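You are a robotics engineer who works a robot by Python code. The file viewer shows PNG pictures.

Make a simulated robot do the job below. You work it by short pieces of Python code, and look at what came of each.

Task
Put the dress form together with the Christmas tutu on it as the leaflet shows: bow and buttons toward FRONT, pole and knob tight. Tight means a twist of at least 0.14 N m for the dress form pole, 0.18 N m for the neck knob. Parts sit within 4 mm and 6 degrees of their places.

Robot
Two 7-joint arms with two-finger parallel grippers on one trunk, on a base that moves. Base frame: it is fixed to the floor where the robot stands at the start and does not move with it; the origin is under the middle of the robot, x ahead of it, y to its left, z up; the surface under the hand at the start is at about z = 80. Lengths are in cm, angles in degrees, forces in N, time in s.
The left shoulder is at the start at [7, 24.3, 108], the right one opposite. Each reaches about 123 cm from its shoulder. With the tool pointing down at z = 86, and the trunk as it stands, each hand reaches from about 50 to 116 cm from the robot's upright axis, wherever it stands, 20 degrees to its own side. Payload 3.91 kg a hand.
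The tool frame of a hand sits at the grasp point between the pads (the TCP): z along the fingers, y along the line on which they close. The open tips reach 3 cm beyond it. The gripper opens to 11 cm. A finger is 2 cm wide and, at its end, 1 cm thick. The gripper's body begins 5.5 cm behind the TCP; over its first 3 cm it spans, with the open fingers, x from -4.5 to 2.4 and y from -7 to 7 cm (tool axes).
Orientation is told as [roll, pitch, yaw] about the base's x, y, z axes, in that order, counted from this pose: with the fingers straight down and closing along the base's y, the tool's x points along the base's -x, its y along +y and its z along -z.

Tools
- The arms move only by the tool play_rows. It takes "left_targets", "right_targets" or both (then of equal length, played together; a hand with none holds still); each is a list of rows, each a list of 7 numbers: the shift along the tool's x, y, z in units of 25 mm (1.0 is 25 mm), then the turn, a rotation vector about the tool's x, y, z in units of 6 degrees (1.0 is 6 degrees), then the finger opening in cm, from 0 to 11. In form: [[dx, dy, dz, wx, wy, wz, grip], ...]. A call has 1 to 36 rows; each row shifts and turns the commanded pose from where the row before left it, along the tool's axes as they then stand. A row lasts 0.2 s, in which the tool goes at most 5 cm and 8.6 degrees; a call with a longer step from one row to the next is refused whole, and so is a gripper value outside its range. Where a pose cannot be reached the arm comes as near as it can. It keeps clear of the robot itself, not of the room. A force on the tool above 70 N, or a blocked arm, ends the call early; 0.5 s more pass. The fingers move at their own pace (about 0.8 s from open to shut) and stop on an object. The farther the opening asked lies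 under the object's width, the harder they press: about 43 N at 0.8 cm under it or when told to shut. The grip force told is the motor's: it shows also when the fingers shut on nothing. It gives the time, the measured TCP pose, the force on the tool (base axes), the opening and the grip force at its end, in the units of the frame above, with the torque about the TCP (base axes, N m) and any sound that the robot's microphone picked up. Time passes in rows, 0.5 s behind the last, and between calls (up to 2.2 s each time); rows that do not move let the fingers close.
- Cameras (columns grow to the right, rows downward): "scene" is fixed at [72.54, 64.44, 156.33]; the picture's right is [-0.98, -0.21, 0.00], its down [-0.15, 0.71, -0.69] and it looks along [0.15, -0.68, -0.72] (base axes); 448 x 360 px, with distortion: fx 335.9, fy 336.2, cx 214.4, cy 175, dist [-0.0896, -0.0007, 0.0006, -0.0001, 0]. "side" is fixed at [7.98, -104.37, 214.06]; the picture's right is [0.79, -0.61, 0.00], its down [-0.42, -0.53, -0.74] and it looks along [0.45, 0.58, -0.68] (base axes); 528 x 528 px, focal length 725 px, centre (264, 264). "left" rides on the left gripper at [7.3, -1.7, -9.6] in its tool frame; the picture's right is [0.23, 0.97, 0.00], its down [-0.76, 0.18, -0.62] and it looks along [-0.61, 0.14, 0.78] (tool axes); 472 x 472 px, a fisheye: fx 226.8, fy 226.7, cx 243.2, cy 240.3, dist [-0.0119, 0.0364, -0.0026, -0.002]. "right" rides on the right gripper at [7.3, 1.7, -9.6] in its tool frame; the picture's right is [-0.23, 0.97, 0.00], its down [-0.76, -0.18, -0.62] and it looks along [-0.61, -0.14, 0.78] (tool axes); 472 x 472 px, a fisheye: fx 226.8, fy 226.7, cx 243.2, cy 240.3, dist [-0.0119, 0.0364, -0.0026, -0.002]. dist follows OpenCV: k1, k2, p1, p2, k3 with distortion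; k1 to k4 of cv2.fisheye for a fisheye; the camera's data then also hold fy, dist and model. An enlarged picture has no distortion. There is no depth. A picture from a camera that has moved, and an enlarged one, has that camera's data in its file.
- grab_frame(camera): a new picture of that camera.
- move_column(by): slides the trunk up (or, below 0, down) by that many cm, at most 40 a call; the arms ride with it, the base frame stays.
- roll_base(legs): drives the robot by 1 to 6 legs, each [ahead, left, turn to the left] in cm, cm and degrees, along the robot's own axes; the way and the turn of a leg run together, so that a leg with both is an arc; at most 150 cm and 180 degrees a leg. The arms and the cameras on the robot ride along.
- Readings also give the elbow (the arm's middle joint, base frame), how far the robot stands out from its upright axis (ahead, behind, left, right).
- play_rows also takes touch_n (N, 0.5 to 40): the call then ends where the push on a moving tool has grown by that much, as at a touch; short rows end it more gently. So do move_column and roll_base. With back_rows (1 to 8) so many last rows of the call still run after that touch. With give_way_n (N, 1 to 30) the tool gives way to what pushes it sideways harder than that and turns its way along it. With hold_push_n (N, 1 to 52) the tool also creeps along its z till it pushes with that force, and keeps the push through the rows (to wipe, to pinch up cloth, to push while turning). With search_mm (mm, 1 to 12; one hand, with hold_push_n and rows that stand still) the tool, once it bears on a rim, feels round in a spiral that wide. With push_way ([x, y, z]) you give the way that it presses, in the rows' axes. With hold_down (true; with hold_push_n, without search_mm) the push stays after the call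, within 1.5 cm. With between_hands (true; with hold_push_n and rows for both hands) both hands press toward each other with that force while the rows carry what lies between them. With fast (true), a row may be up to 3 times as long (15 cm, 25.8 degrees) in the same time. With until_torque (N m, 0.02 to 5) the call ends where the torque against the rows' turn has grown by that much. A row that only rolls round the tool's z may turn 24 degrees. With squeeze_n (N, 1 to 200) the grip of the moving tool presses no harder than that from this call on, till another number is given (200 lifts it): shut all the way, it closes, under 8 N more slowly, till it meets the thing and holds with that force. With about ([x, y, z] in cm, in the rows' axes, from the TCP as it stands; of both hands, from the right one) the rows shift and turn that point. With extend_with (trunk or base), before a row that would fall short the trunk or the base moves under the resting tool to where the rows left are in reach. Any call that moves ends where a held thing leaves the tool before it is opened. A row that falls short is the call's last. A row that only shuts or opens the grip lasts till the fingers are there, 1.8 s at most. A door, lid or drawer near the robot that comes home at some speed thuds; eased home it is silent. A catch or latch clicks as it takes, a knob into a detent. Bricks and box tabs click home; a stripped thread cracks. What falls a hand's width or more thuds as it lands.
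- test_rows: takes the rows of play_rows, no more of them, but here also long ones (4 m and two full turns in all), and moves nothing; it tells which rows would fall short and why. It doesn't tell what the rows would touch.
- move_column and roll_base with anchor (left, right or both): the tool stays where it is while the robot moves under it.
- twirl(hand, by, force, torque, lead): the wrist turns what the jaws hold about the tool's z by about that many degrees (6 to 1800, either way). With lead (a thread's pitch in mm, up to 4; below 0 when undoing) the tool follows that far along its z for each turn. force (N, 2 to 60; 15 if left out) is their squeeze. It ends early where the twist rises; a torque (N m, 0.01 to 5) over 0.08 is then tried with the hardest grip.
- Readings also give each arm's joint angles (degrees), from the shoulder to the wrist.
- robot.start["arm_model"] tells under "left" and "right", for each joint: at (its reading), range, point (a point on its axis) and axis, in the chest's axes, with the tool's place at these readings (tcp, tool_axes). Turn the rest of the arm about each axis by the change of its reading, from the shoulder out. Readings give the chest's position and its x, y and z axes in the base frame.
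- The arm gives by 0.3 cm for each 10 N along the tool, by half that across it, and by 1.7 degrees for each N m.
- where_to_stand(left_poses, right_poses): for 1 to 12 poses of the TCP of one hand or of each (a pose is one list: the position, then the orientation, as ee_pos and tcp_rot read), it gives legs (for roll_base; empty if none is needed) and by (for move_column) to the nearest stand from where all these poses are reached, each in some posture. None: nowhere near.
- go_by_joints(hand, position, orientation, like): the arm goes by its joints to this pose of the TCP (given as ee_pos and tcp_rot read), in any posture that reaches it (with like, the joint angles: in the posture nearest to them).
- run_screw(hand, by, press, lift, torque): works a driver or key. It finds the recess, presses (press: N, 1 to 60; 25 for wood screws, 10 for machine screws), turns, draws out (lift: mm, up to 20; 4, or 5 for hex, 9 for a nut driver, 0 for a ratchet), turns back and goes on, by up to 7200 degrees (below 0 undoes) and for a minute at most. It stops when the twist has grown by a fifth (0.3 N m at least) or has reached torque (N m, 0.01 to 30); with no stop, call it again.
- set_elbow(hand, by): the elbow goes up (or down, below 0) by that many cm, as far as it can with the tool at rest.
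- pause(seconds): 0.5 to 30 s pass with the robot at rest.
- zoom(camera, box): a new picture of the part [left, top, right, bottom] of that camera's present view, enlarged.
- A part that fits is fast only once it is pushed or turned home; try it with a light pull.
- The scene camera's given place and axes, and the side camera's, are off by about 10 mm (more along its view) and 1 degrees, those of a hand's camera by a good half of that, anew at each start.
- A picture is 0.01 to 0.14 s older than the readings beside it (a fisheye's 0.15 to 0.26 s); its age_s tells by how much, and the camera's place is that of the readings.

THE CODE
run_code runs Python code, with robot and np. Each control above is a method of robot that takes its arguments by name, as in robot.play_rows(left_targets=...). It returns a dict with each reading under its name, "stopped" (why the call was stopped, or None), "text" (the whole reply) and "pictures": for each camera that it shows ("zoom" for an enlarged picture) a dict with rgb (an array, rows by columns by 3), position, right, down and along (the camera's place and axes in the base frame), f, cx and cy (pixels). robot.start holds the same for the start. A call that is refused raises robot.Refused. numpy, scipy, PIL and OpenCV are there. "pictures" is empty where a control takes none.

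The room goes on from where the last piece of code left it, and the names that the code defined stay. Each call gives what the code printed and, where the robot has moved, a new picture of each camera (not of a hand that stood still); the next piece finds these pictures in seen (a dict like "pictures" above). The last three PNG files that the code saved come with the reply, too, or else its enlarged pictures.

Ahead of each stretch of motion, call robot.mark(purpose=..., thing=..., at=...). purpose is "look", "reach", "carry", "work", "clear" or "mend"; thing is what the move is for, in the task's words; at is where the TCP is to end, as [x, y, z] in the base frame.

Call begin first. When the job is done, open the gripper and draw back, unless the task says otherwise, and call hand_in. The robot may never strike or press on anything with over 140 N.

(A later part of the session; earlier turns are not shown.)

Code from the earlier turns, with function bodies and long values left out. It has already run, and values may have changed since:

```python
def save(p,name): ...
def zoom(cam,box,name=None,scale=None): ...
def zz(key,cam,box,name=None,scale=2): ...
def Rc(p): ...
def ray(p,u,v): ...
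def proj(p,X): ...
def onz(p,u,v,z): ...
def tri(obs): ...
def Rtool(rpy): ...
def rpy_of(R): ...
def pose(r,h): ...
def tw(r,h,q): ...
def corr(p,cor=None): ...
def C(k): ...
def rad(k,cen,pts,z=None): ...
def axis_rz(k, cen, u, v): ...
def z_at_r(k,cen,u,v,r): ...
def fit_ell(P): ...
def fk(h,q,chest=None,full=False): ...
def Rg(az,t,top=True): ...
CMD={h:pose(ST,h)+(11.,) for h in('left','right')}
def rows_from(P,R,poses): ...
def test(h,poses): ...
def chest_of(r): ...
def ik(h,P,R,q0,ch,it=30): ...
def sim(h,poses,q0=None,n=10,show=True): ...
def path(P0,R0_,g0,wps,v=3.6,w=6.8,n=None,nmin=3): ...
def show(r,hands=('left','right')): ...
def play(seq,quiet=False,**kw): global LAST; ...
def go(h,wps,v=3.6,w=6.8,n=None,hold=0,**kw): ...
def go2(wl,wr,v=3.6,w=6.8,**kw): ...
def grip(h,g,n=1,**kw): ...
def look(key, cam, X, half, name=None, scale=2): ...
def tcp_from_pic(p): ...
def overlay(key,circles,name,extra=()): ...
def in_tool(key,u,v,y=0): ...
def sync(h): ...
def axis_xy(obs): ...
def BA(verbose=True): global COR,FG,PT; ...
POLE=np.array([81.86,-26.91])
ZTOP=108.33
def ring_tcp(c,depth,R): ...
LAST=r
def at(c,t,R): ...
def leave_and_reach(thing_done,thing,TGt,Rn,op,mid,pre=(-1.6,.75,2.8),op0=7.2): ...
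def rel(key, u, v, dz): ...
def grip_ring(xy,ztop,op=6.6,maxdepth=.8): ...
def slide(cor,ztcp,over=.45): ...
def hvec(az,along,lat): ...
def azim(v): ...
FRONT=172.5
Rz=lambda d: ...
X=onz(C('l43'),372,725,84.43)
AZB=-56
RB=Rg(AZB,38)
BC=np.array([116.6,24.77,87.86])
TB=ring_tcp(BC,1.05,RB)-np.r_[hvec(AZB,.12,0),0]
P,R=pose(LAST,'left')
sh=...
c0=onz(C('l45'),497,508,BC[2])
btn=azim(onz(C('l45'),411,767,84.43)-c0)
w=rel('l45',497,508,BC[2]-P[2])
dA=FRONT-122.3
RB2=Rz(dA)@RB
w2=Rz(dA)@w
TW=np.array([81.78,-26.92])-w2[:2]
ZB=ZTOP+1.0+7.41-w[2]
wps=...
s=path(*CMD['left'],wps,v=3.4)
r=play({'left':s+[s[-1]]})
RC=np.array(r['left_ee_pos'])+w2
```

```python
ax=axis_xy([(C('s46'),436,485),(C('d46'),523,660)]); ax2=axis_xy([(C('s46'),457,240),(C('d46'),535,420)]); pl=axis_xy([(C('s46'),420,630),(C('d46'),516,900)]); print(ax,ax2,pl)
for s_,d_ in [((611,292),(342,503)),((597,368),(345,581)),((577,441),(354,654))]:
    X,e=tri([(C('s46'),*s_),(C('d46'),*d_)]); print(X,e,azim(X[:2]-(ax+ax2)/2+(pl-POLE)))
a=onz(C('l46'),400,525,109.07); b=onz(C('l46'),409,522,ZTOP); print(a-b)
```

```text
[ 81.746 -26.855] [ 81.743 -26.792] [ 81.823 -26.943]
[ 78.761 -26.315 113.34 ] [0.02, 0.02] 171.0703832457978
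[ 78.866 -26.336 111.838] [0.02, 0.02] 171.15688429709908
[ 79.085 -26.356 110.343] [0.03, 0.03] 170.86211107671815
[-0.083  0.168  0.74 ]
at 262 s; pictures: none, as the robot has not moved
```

```python
sync('left'); P,R,g=CMD['left']
Rn=Rz(.8)@R; Pn=P+w2-Rz(.8)@w2+[.07,-.12,0]
dz=np.cumsum([.1,.25,.3,.3,.3,.3,.3,.3,.3,.4]+[.55]*12+[.35,.25,.15,.15,.15,.15,.15,.15]); print(dz[-1])
r=play({'left':[(Pn+[0,0,-d],Rn,0) for d in dz]},touch_n=5)
RC=np.array(r['left_ee_pos'])+w2; print(RC)
look('l47','left',RC-[0,0,1],60,'a.png'); look('d47','side',RC-[0,0,4],35,'b.png'); look('s47','scene',RC-[0,0,4],28,'c.png')
```

```text
10.950000000000001
t 268.6 stopped: stopped in row 28 (left hand): the force on the tool changed by as much as was asked; the commanded pose now lies on the row's line, as far along as the tool got
left pos [ 80.53 -26.86 108.49] err [0. 0. 0.] [0. 0. 0.] F [0.5, -0.8, 0.6] T [0.0, -0.03, 0.02] open 3.09 grip 20.6 
   q [103.0, 3.5, -97.8, 90.6, -115.9, 78.5, 87.1] elbow [59.97, 24.07, 129.63]
{"left joints allow a turn about the tool's z of": [260.0, -120.0], 'robot x, y, heading': [-0.08, -0.12, -0.1], 'chest position': [1.38, -0.59, 117.82], 'stopped in row 28 (left hand)': "the force on the tool changed by as much as was asked; the commanded pose now lies on the row's line, as far along as the tool got"}
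[ 81.798 -26.989 106.51 ]
at 269 s; pictures: scene, left, side, a.png, b.png, c.png
```

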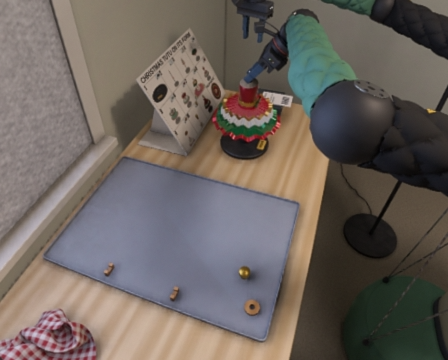

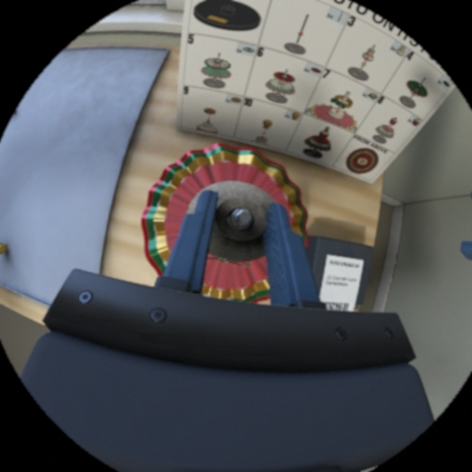

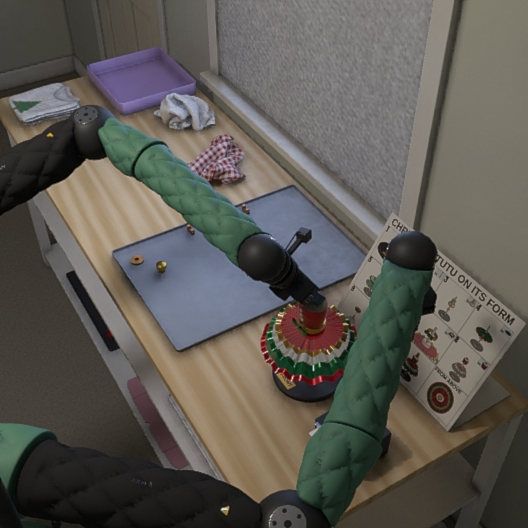

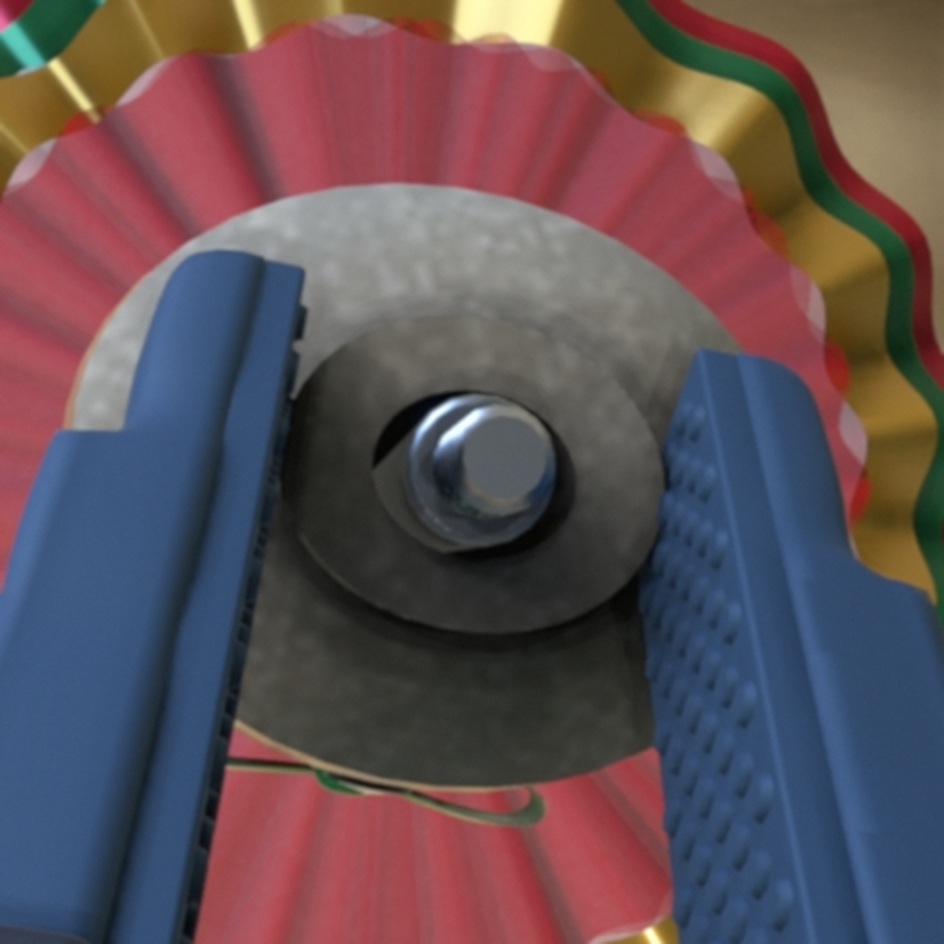

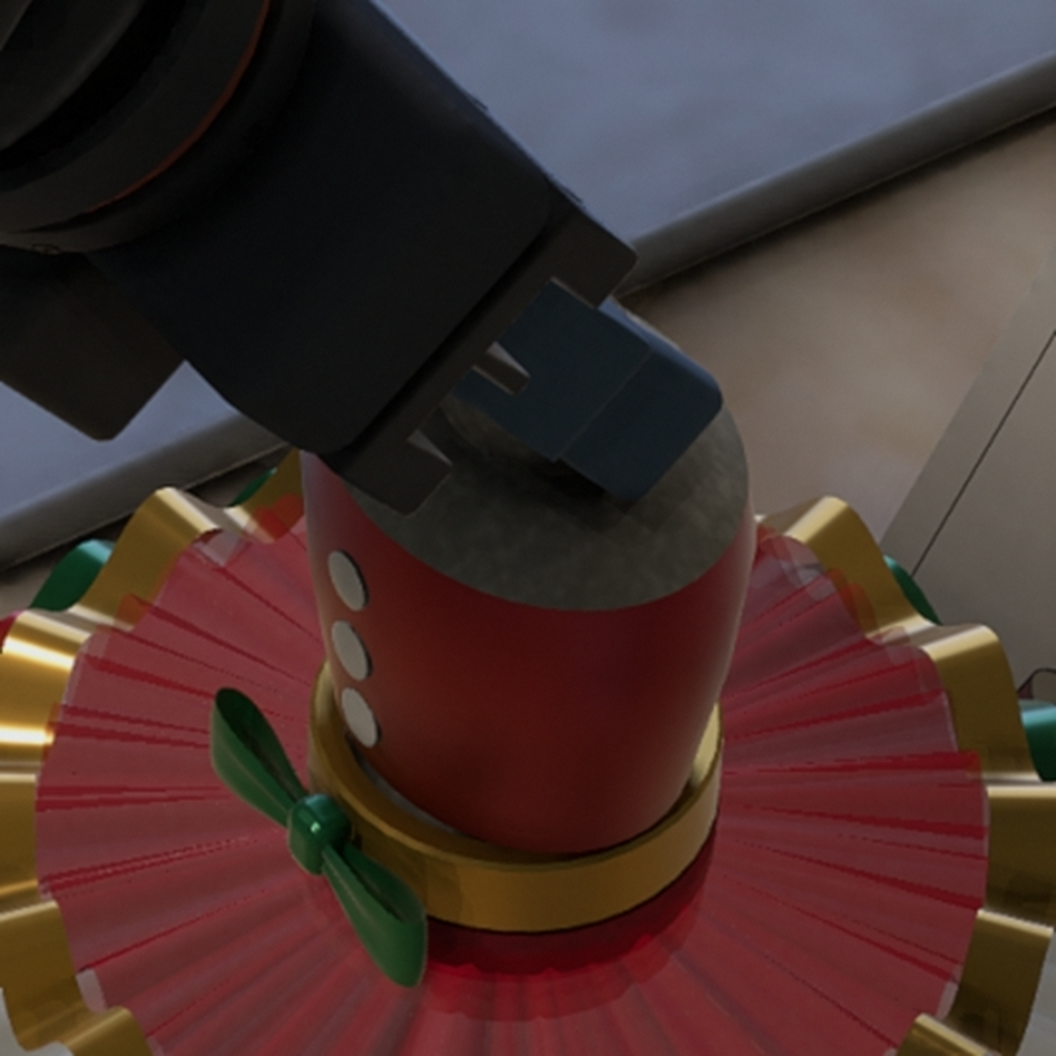

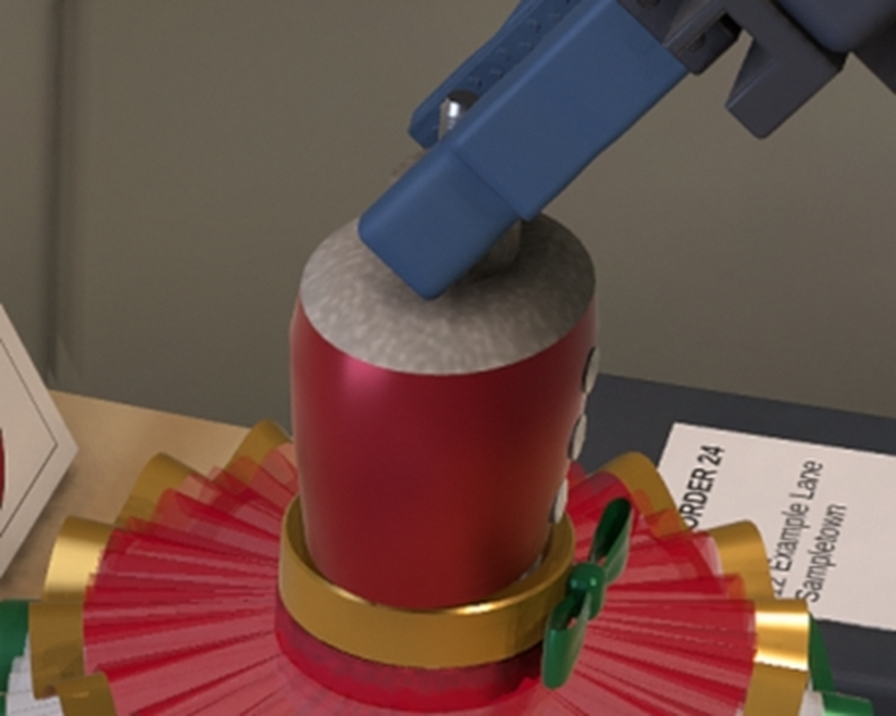

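```python
CC=PT['cap'].copy(); AZC=-30; RCp=Rg(AZC,35); TC=ring_tcp(CC,.5,RCp)
q=sim('left',[((77,-26,113),RB2),((73,0,106),Rg(-18,36)),(TC,RCp),((81,-26.5,110),RCp)])
r=leave_and_reach('bodice','wooden neck cap',TC,RCp,5.0,[((74,-12,112),Rg(-12,37),5),((69,24,95),Rg(-28,35),5)],pre=(-.6,.3,2.8),op0=4.8)
look('l48','left',CC,70,'a.png'); print(proj(C('l48'),CC))
look('s48','scene',np.r_[POLE,103.5],28,'b.png'); look('d48','side',np.r_[POLE,103.5],35,'c.png')
```

```text
[ 77. -26. 113.] [ 106.    5.  -95.   96. -113.   81.   88.] min|q6| 79 err 0.0 elbow [ 61.  25. 132.]
[ 73.   0. 106.] [ 103.   36. -100.  121. -117.   70.   75.] min|q6| 70 err 0.0 elbow [ 54.  52. 127.]
[69.6 31.7 83.6] [  92.   70. -115.  123. -125.   40.   38.] min|q6| 40 err 0.01 elbow [ 30.  73. 117.]
[ 81.  -26.5 110. ] [ 103.    8.  -96.   92. -108.   65.   60.] min|q6| 44 err 0.0 elbow [ 61.  28. 129.]
t 275.2 stopped: None
left pos [69.25 31.94 86.12] err [ 0.23 -0.02 -0.32] [-0.1 -0.   0. ] F [0.0, -0.7, -0.3] T [-0.02, 0.02, -0.03] open 5.01 grip 0.0 
   q [90.8, 70.6, -110.4, 123.5, -122.0, 42.7, 36.1] elbow [28.08, 74.14, 116.66]
{"left joints allow a turn about the tool's z of": [220.0, -140.0], 'robot x, y, heading': [-0.08, -0.12, -0.1], 'chest position': [1.05, 0.1, 117.86]}
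[476.907 495.845]
at 275 s; pictures: scene, left, side, a.png, b.png, c.png
```

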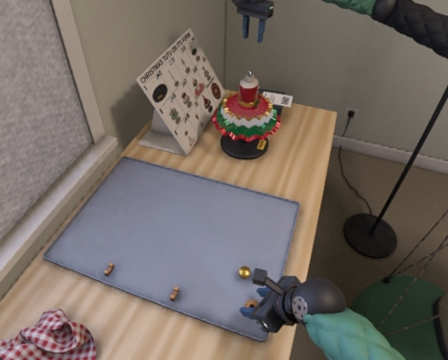

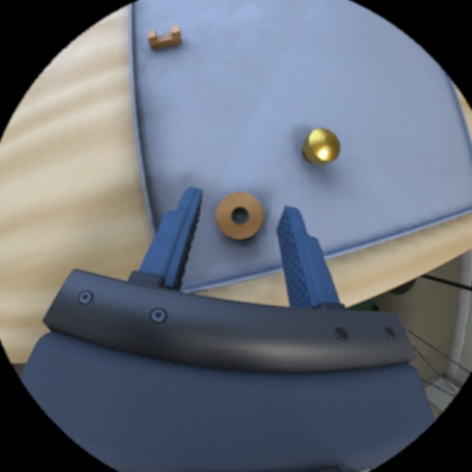

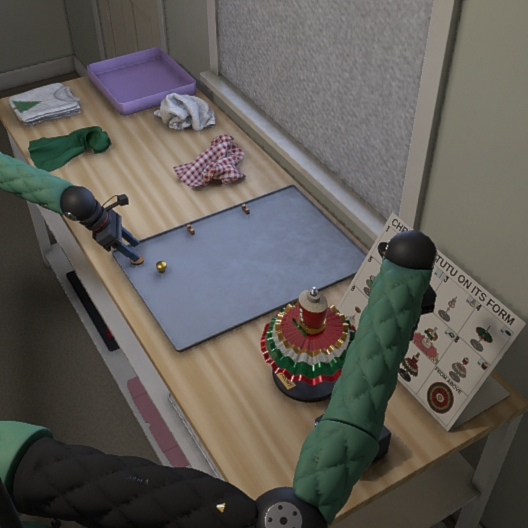

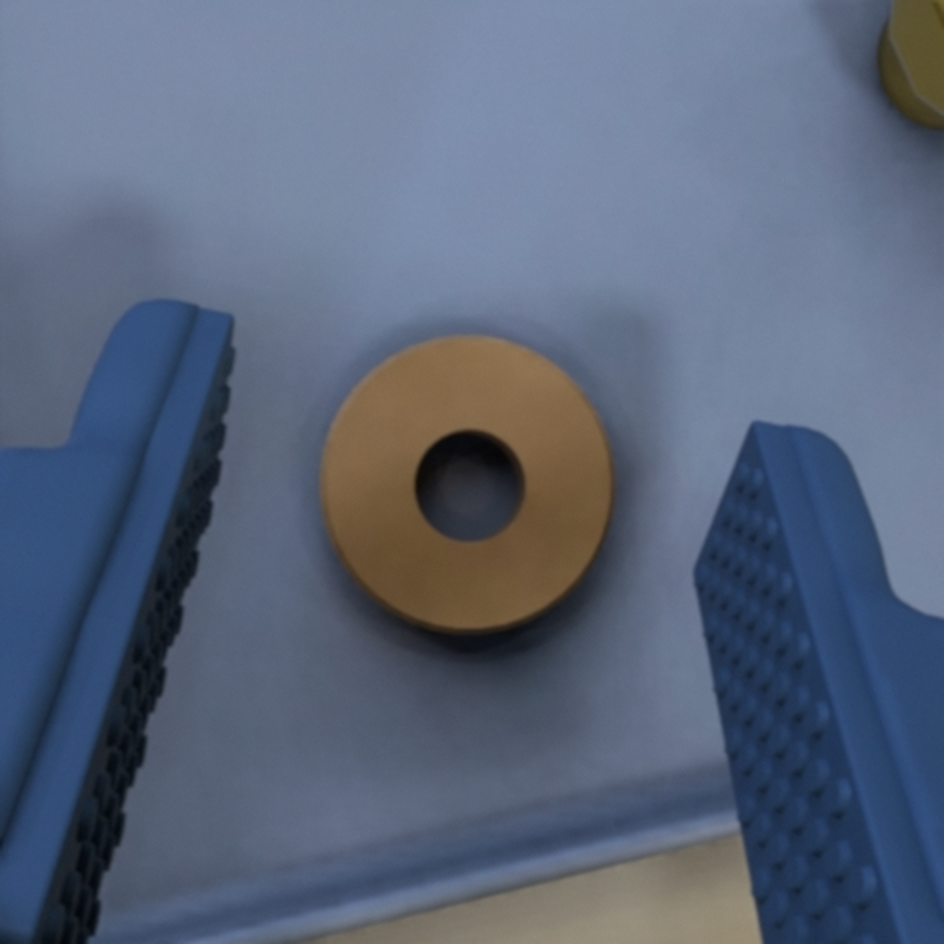

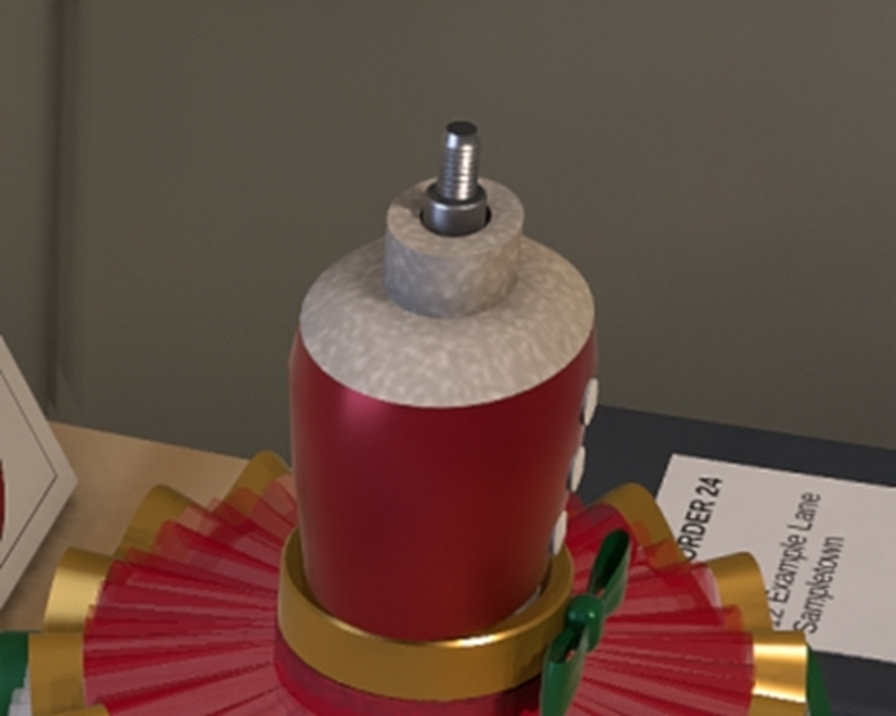

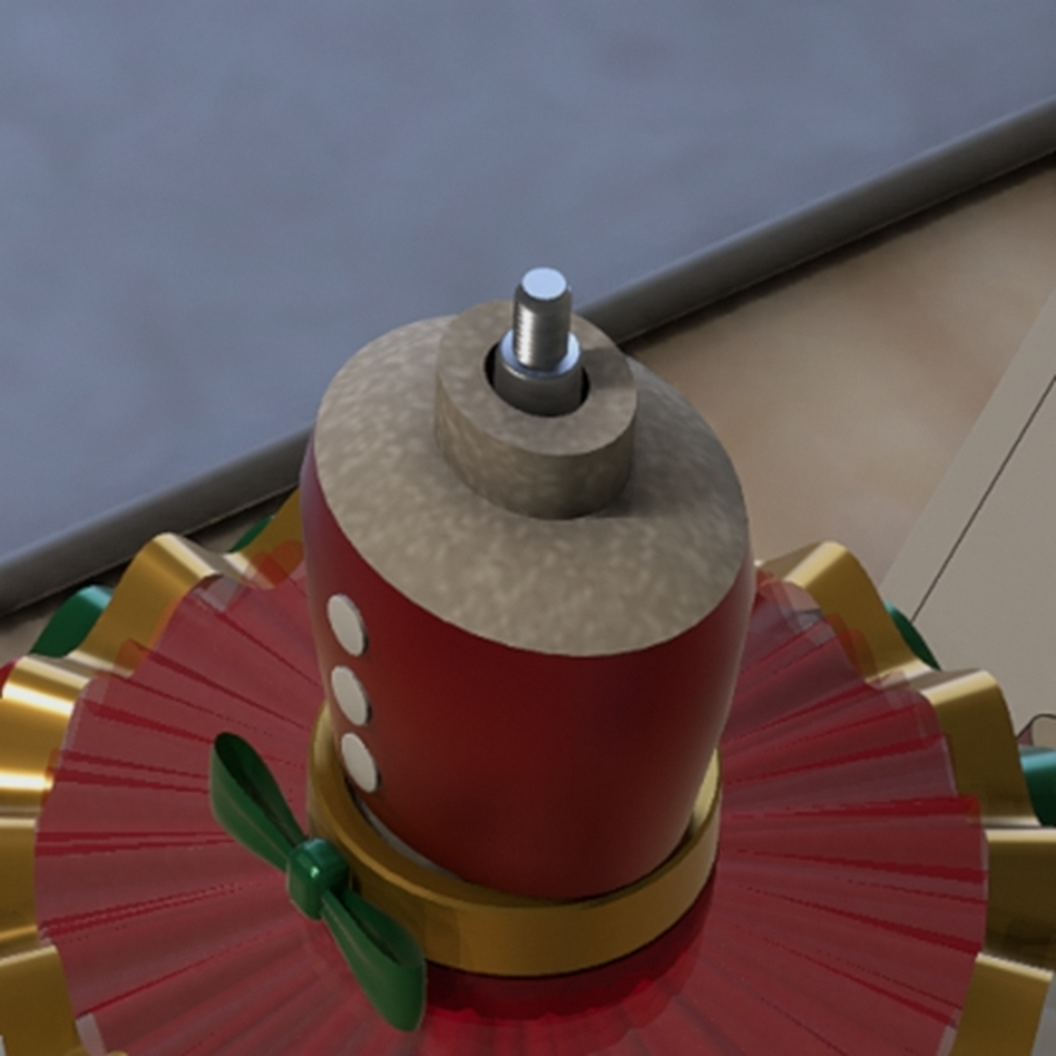

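```python
NK,e=tri([(C('s48'),455,215),(C('d48'),537,377)]); print('neck',NK,e,'shoulder',tri([(C('s48'),457,194),(C('d48'),540,352)]),'top',tri([(C('s48'),462,129),(C('d48'),544,284)]))
for s_,d_ in [((592,401),(347,625)),((578,468),(350,696)),((560,533),(359,762))]:
    X,e=tri([(C('s48'),*s_),(C('d48'),*d_)]); print(X,e,azim(X-NK))
X,e=tri([(C('s48'),584,621),(C('d48'),316,878)]); print('knot',X,e,azim(X-NK))
P,R=pose(LAST,'left')
w=rel('l48',469,485,CC[2]-P[2]); print(P+w,CC)
look('l49','left',PT['knob'],40,'c.png'); print(proj(C('l49'),PT['knob']))
cor_off=RCp@np.array([-.96,0,3.03])
xy=(P+w)[:2]-cor_off[:2]-hvec(AZC,.08,.1); TC=np.r_[xy,80.45+.12-cor_off[2]]; print(TC)
sync('left')
r=go('left',[(TC+[0,0,.9],RCp,4.9),(TC,RCp,4.8)],v=.8,touch_n=3)
r=grip('left',0,n=3,squeeze_n=15)
look('l50','left',CC,60,'a.png'); look('d50','side',CC,25,'b.png')
```

```text
neck [ 81.836 -26.924 106.543] [0.02, 0.02] shoulder (array([ 81.85 , -26.915, 107.   ]), [0.0, 0.0]) top (array([ 81.852, -26.914, 108.336]), [0.01, 0.01])
[ 78.831 -26.533 103.174] [0.0, 0.0] 172.58028596834507
[ 78.954 -26.545 101.657] [0.01, 0.01] 172.50862014347595
[ 79.174 -26.559 100.148] [0.01, 0.01] 172.17769905892868
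knot [ 78.484 -26.556  98.193] [0.04, 0.04] 173.72122954380956
[70.47  30.998 81.111] [70.447 31.183 81.111]
[404.853 544.131]
[69.527 31.428 83.603]
t 277.0 stopped: None
left pos [69.54 31.48 83.65] err [0.01 0.05 0.05] [-0.   0.1 -0.4] F [-0.4, 0.3, 0.4] T [0.04, 0.0, 0.0] open 4.82 grip 0.0 
   q [88.5, 69.4, -110.3, 122.3, -124.1, 41.3, 36.9] elbow [29.32, 73.62, 116.2]
{"left joints allow a turn about the tool's z of": [220.0, -140.0], 'robot x, y, heading': [-0.08, -0.12, -0.1], 'chest position': [1.06, 0.1, 117.86]}
t 278.8 stopped: None
left pos [69.5  31.51 83.62] err [-0.03  0.08  0.02] [ 0.1  0.  -0.5] F [0.2, 0.2, -0.5] T [0.02, 0.01, -0.02] open 3.47 grip 12.4 
   q [88.9, 69.3, -111.1, 122.3, -124.7, 41.0, 37.3] elbow [29.55, 73.5, 116.4]
{"left joints allow a turn about the tool's z of": [220.0, -140.0], 'robot x, y, heading': [-0.08, -0.12, -0.1], 'chest position': [0.99, 0.05, 118.07]}
at 279 s; pictures: scene, left, side, c.png, a.png, b.png
```

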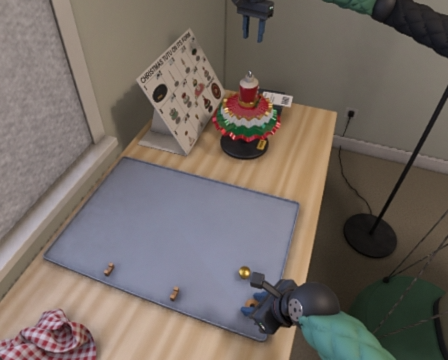

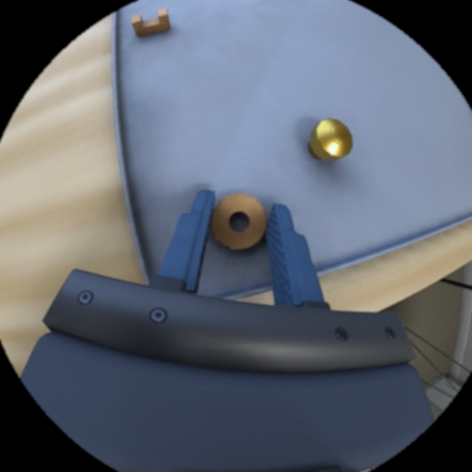

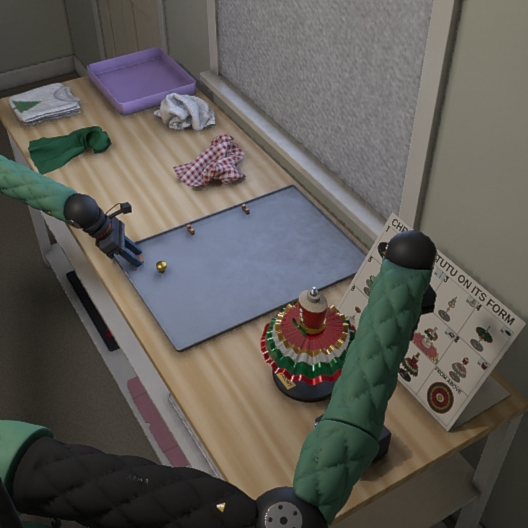

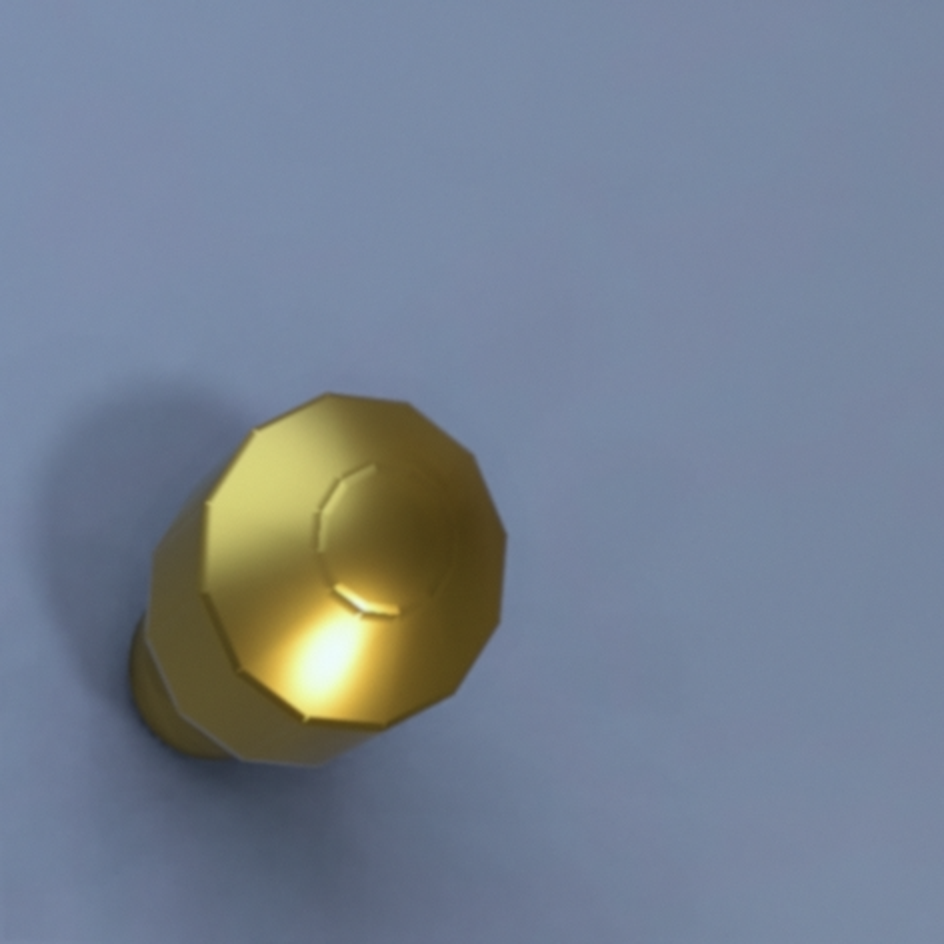

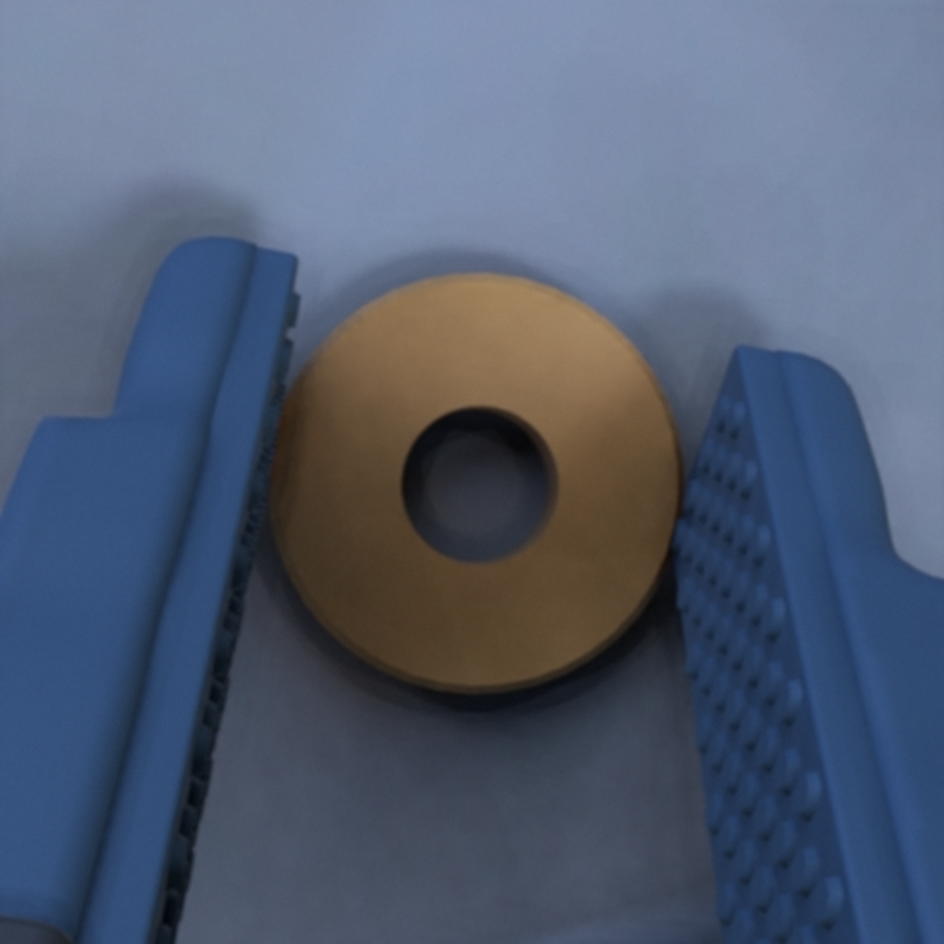

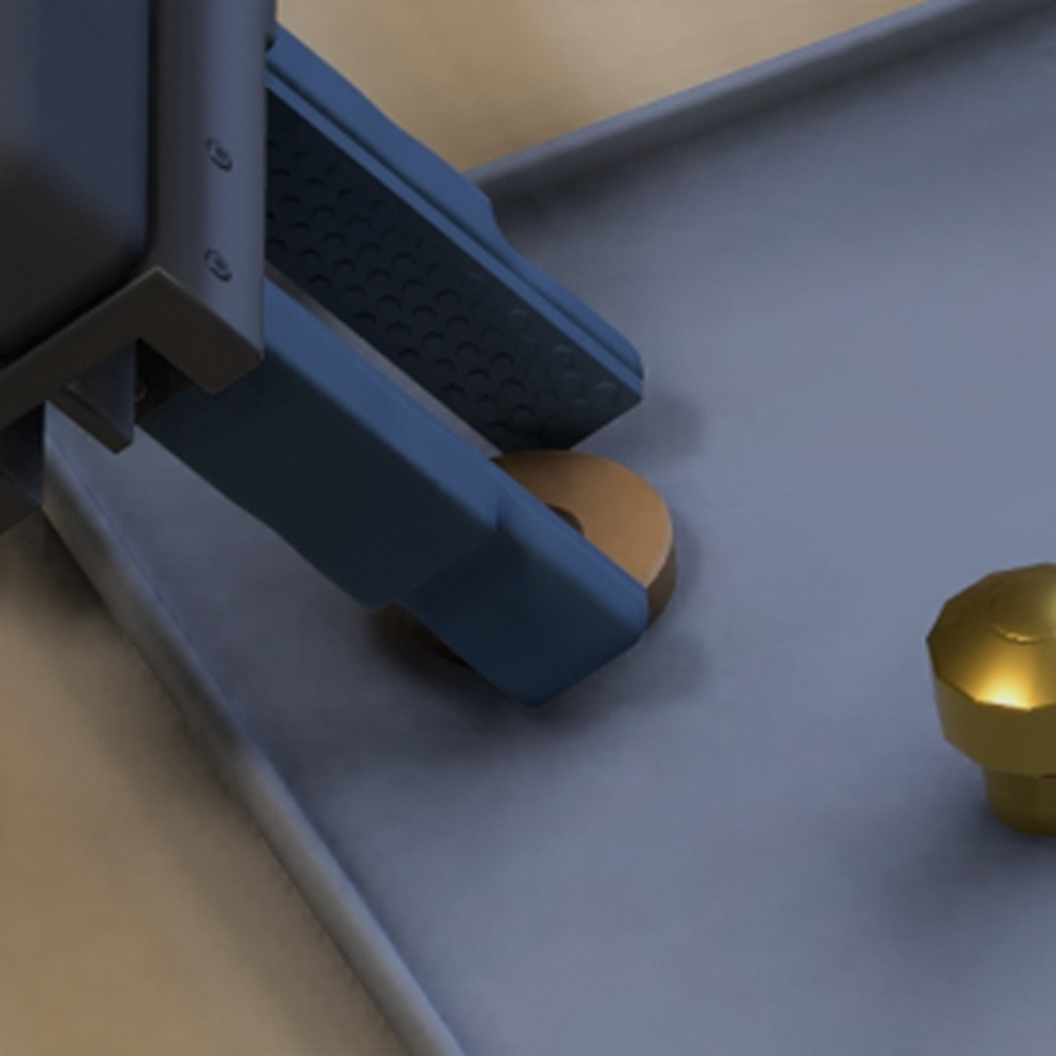

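```python
P,R=pose(LAST,'left')
w2=rel('l50',479,484,CC[2]-P[2]); print(w2)
TW=np.array([81.80,-26.97])-w2[:2]
robot.mark(purpose='carry',thing='wooden neck cap',at=[float(TW[0]),float(TW[1]),109.7])
sync('left')
wps=[(P+[0,0,4],RCp,0),((73,16,102),RCp,0),((78.5,-13,113.5),RCp,0),((TW[0]-.3,TW[1]+2,113.8),RCp,0),((*TW,112.1),RCp,0)]
r=go('left',wps,v=3.4,hold=1)
RC=np.array(r['left_ee_pos'])+w2
look('l51','left',RC,50,'a.png'); look('d51','side',RC-[0,0,1],25,'b.png'); look('s51','scene',RC-[0,0,1],20,'c.png')
for k in('l51','d51','s51'): print(proj(C(k),[RC,np.r_[POLE,ZTOP]]))
```

```text
[ 0.893 -0.501 -2.509]
t 284.8 stopped: None
left pos [ 81.32 -26.41 112.19] err [0.41 0.06 0.09] [ 0.2  0.1 -0.1] F [-0.1, 0.1, 0.2] T [-0.03, 0.02, 0.02] open 3.47 grip 12.6 
   q [104.9, 8.2, -96.2, 90.7, -105.4, 65.3, 59.0] elbow [59.21, 28.38, 131.35]
{"left joints allow a turn about the tool's z of": [230.0, -150.0], 'robot x, y, heading': [-0.08, -0.12, -0.1], 'chest position': [1.32, -0.44, 117.74]}
[[475.57  486.094]
 [472.342 530.531]]
[[542.825 450.881]
 [509.35  564.536]]
[[448.471 284.944]
 [466.427 380.623]]
at 285 s; pictures: scene, left, side, a.png, b.png, c.png
```

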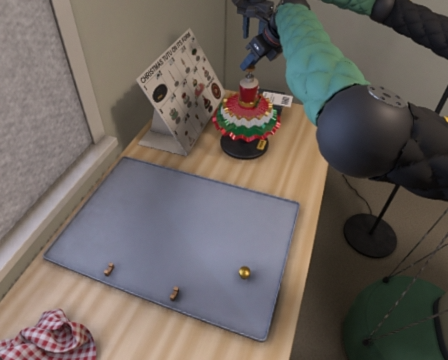

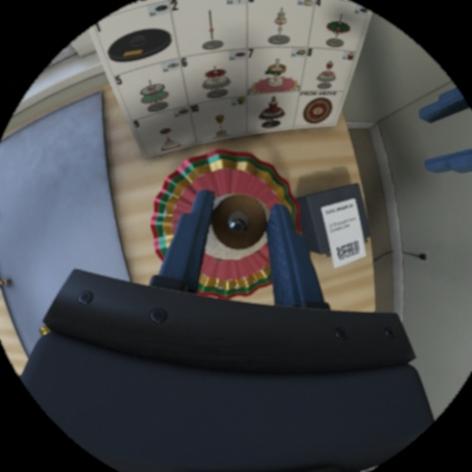

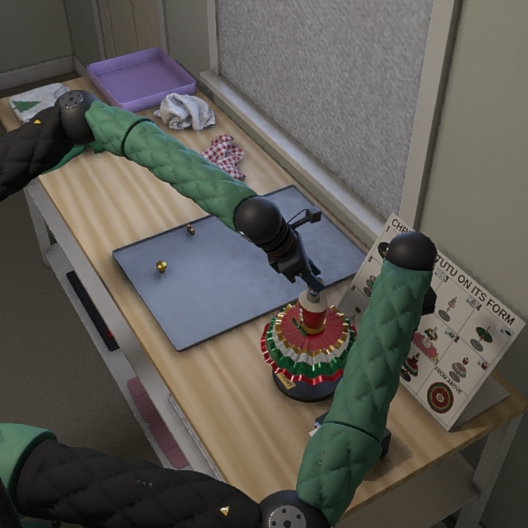

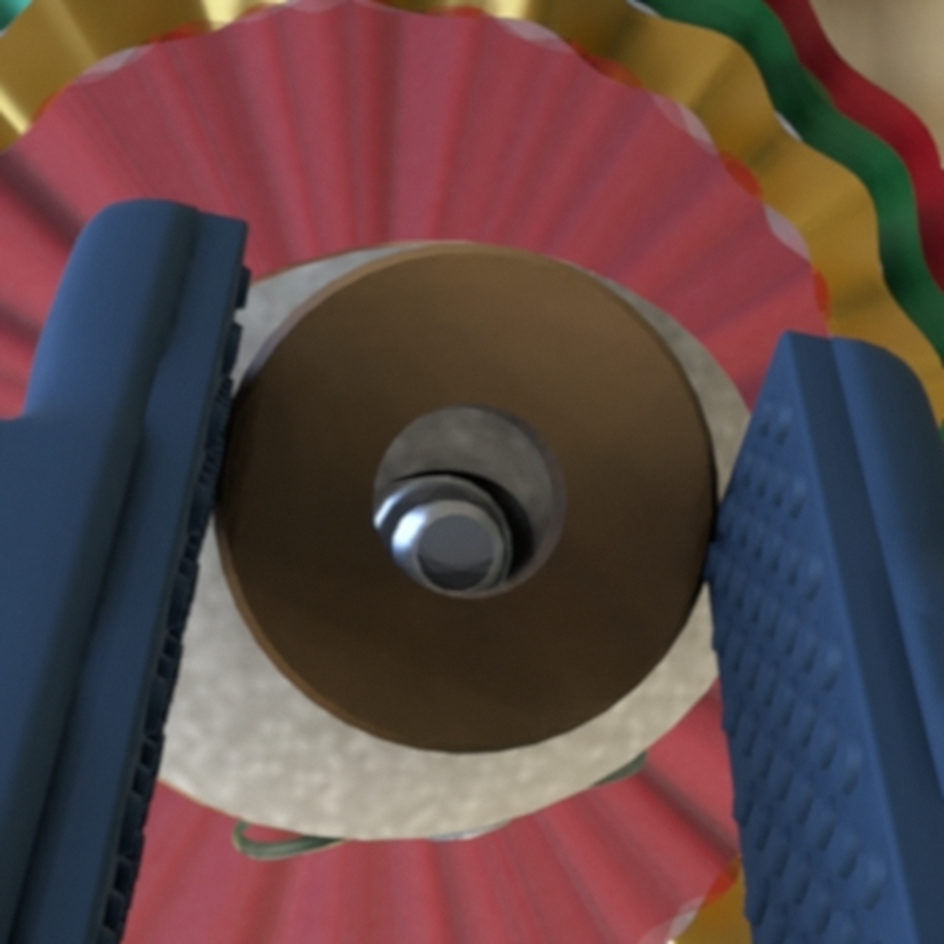

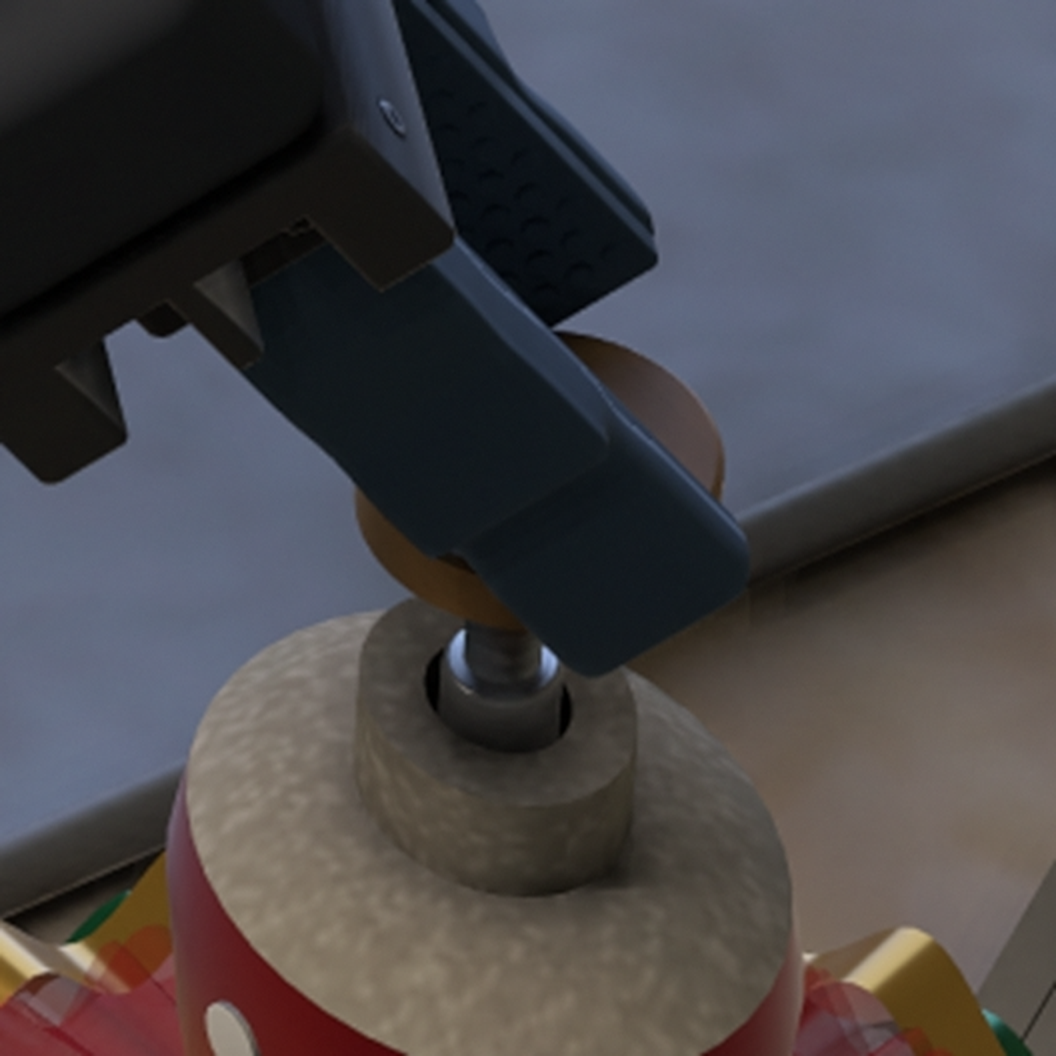

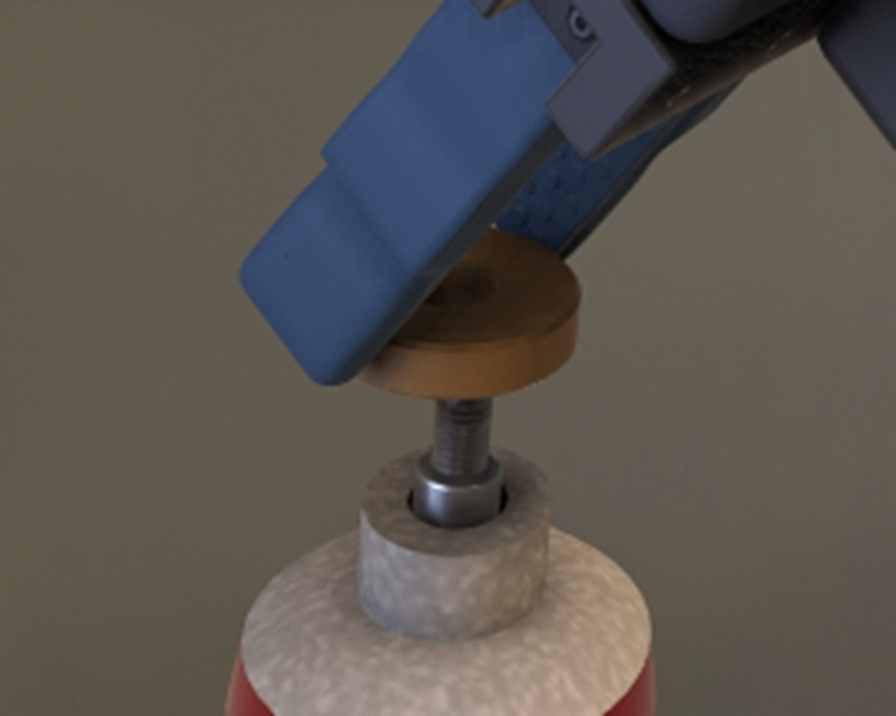

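```python
a=onz(C('l51'),470,501,109.65); b=onz(C('l51'),455,551,ZTOP); d=a-b; print(d)
sync('left'); P,R,g=CMD['left']
s=[(P+[-d[0]*f,-d[1]*f,-z],R,0) for f,z in [(.5,.05),(1,.2),(1,.4),(1,.7),(1,1.1),(1,1.5),(1,1.75),(1,1.8)]]
r=play({'left':s},touch_n=3)
RC=np.array(r['left_ee_pos'])+w2
look('l52','left',RC,50,'a.png'); look('s52','scene',RC-[0,0,1],20,'c.png')
```

```text
[ 0.37  -0.111  1.32 ]
t 286.9 stopped: None
left pos [ 80.93 -26.19 110.43] err [-0.02  0.11  0.04] [0. 0. 0.] F [-0.1, 0.6, 0.2] T [-0.03, 0.01, 0.02] open 3.47 grip 12.8 
   q [104.5, 8.3, -97.4, 91.8, -106.4, 64.3, 60.3] elbow [59.39, 28.46, 130.78]
{"left joints allow a turn about the tool's z of": [230.0, -150.0], 'robot x, y, heading': [-0.08, -0.12, -0.1], 'chest position': [1.3, -0.4, 117.55]}
at 287 s; pictures: scene, left, side, a.png, c.png
```

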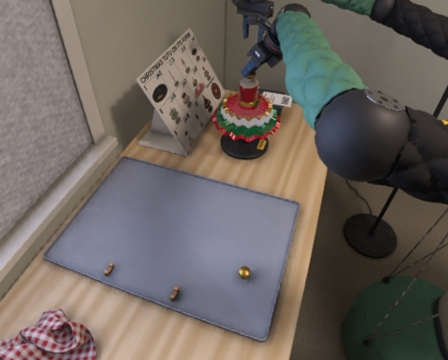

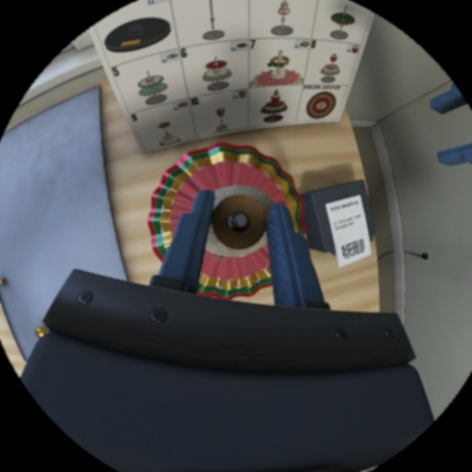

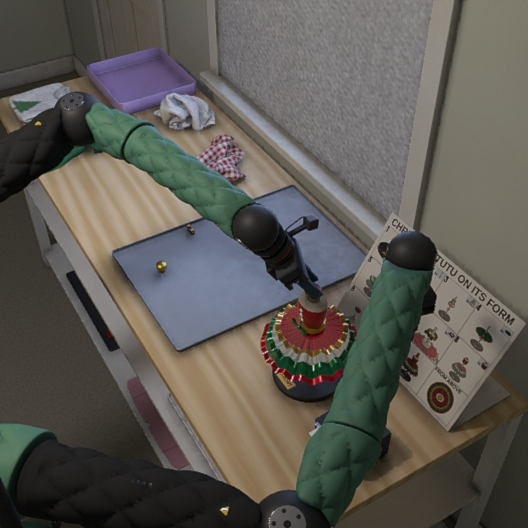

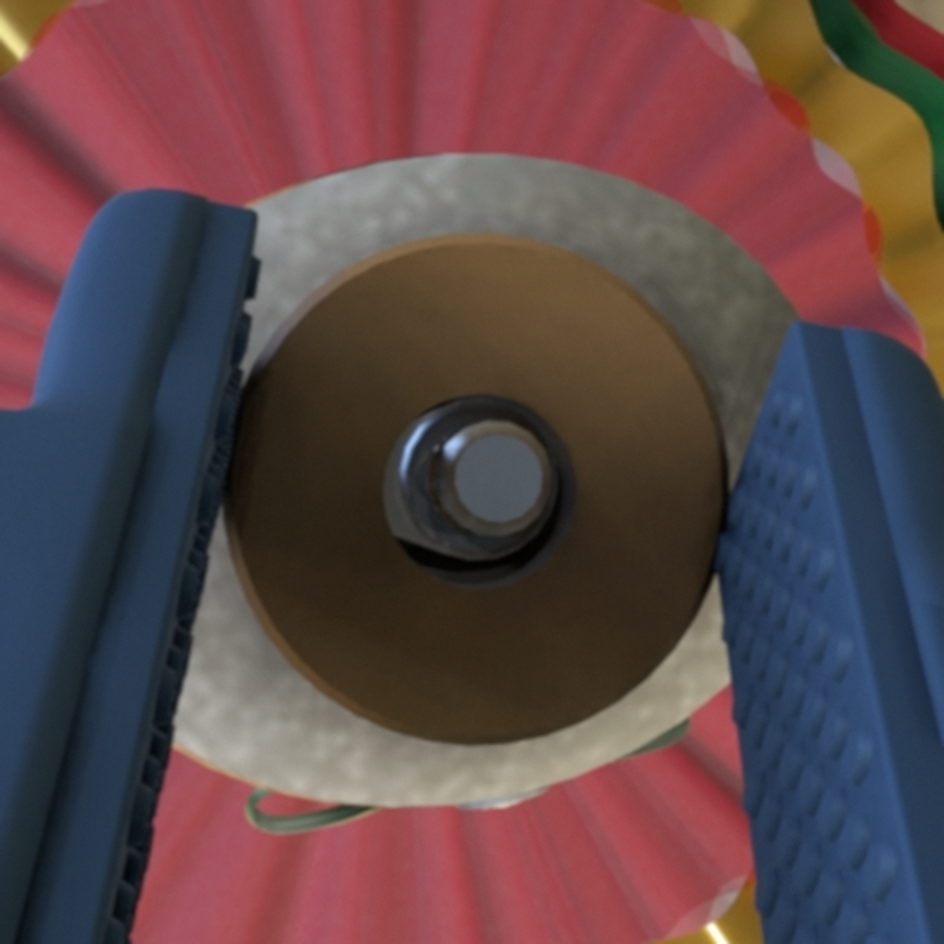

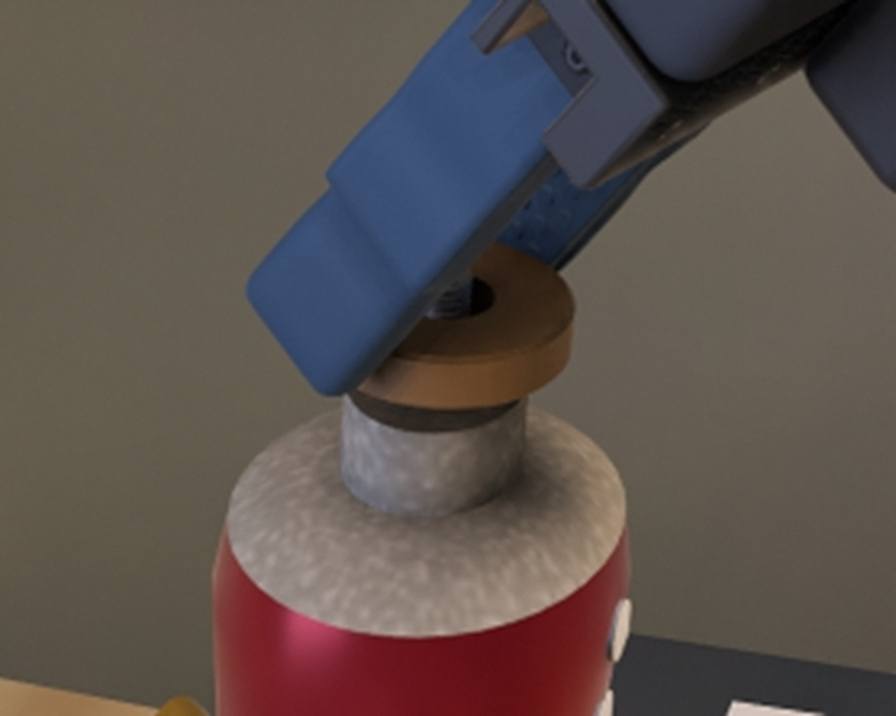

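```python
a=onz(C('l52'),480,491,107.9); b=onz(C('l52'),497,478,ZTOP); d=a-b; print(d)
sync('left'); P,R,g=CMD['left']
s=[(P+[-d[0]*.8,-d[1]*.8,-z],R,0) for z in [0,.05,.15,.3,.45,.6,.72,.84,.96,1.08]]
r=play({'left':s},touch_n=2.5)
RC=np.array(r['left_ee_pos'])+w2; print(RC)
look('l53','left',RC,50,'a.png'); look('s53','scene',RC-[0,0,1],20,'c.png')
```

```text
[-0.058  0.096 -0.43 ]
t 289.1 stopped: stopped in row 8 (left hand): the force on the tool changed by as much as was asked; the commanded pose now lies on the row's line, as far along as the tool got
left pos [ 81.01 -26.41 109.77] err [0. 0. 0.] [0. 0. 0.] F [0.1, -0.2, 0.2] T [-0.03, -0.01, -0.01] open 3.47 grip 12.9 
   q [104.1, 8.2, -97.5, 91.7, -106.8, 64.1, 60.5] elbow [59.6, 28.35, 130.52]
{"left joints allow a turn about the tool's z of": [230.0, -150.0], 'robot x, y, heading': [-0.08, -0.12, -0.1], 'chest position': [1.3, -0.41, 117.54], 'stopped in row 8 (left hand)': "the force on the tool changed by as much as was asked; the commanded pose now lies on the row's line, as far along as the tool got"}
[ 81.903 -26.911 107.261]
at 289 s; pictures: scene, left, side, a.png, c.png
```

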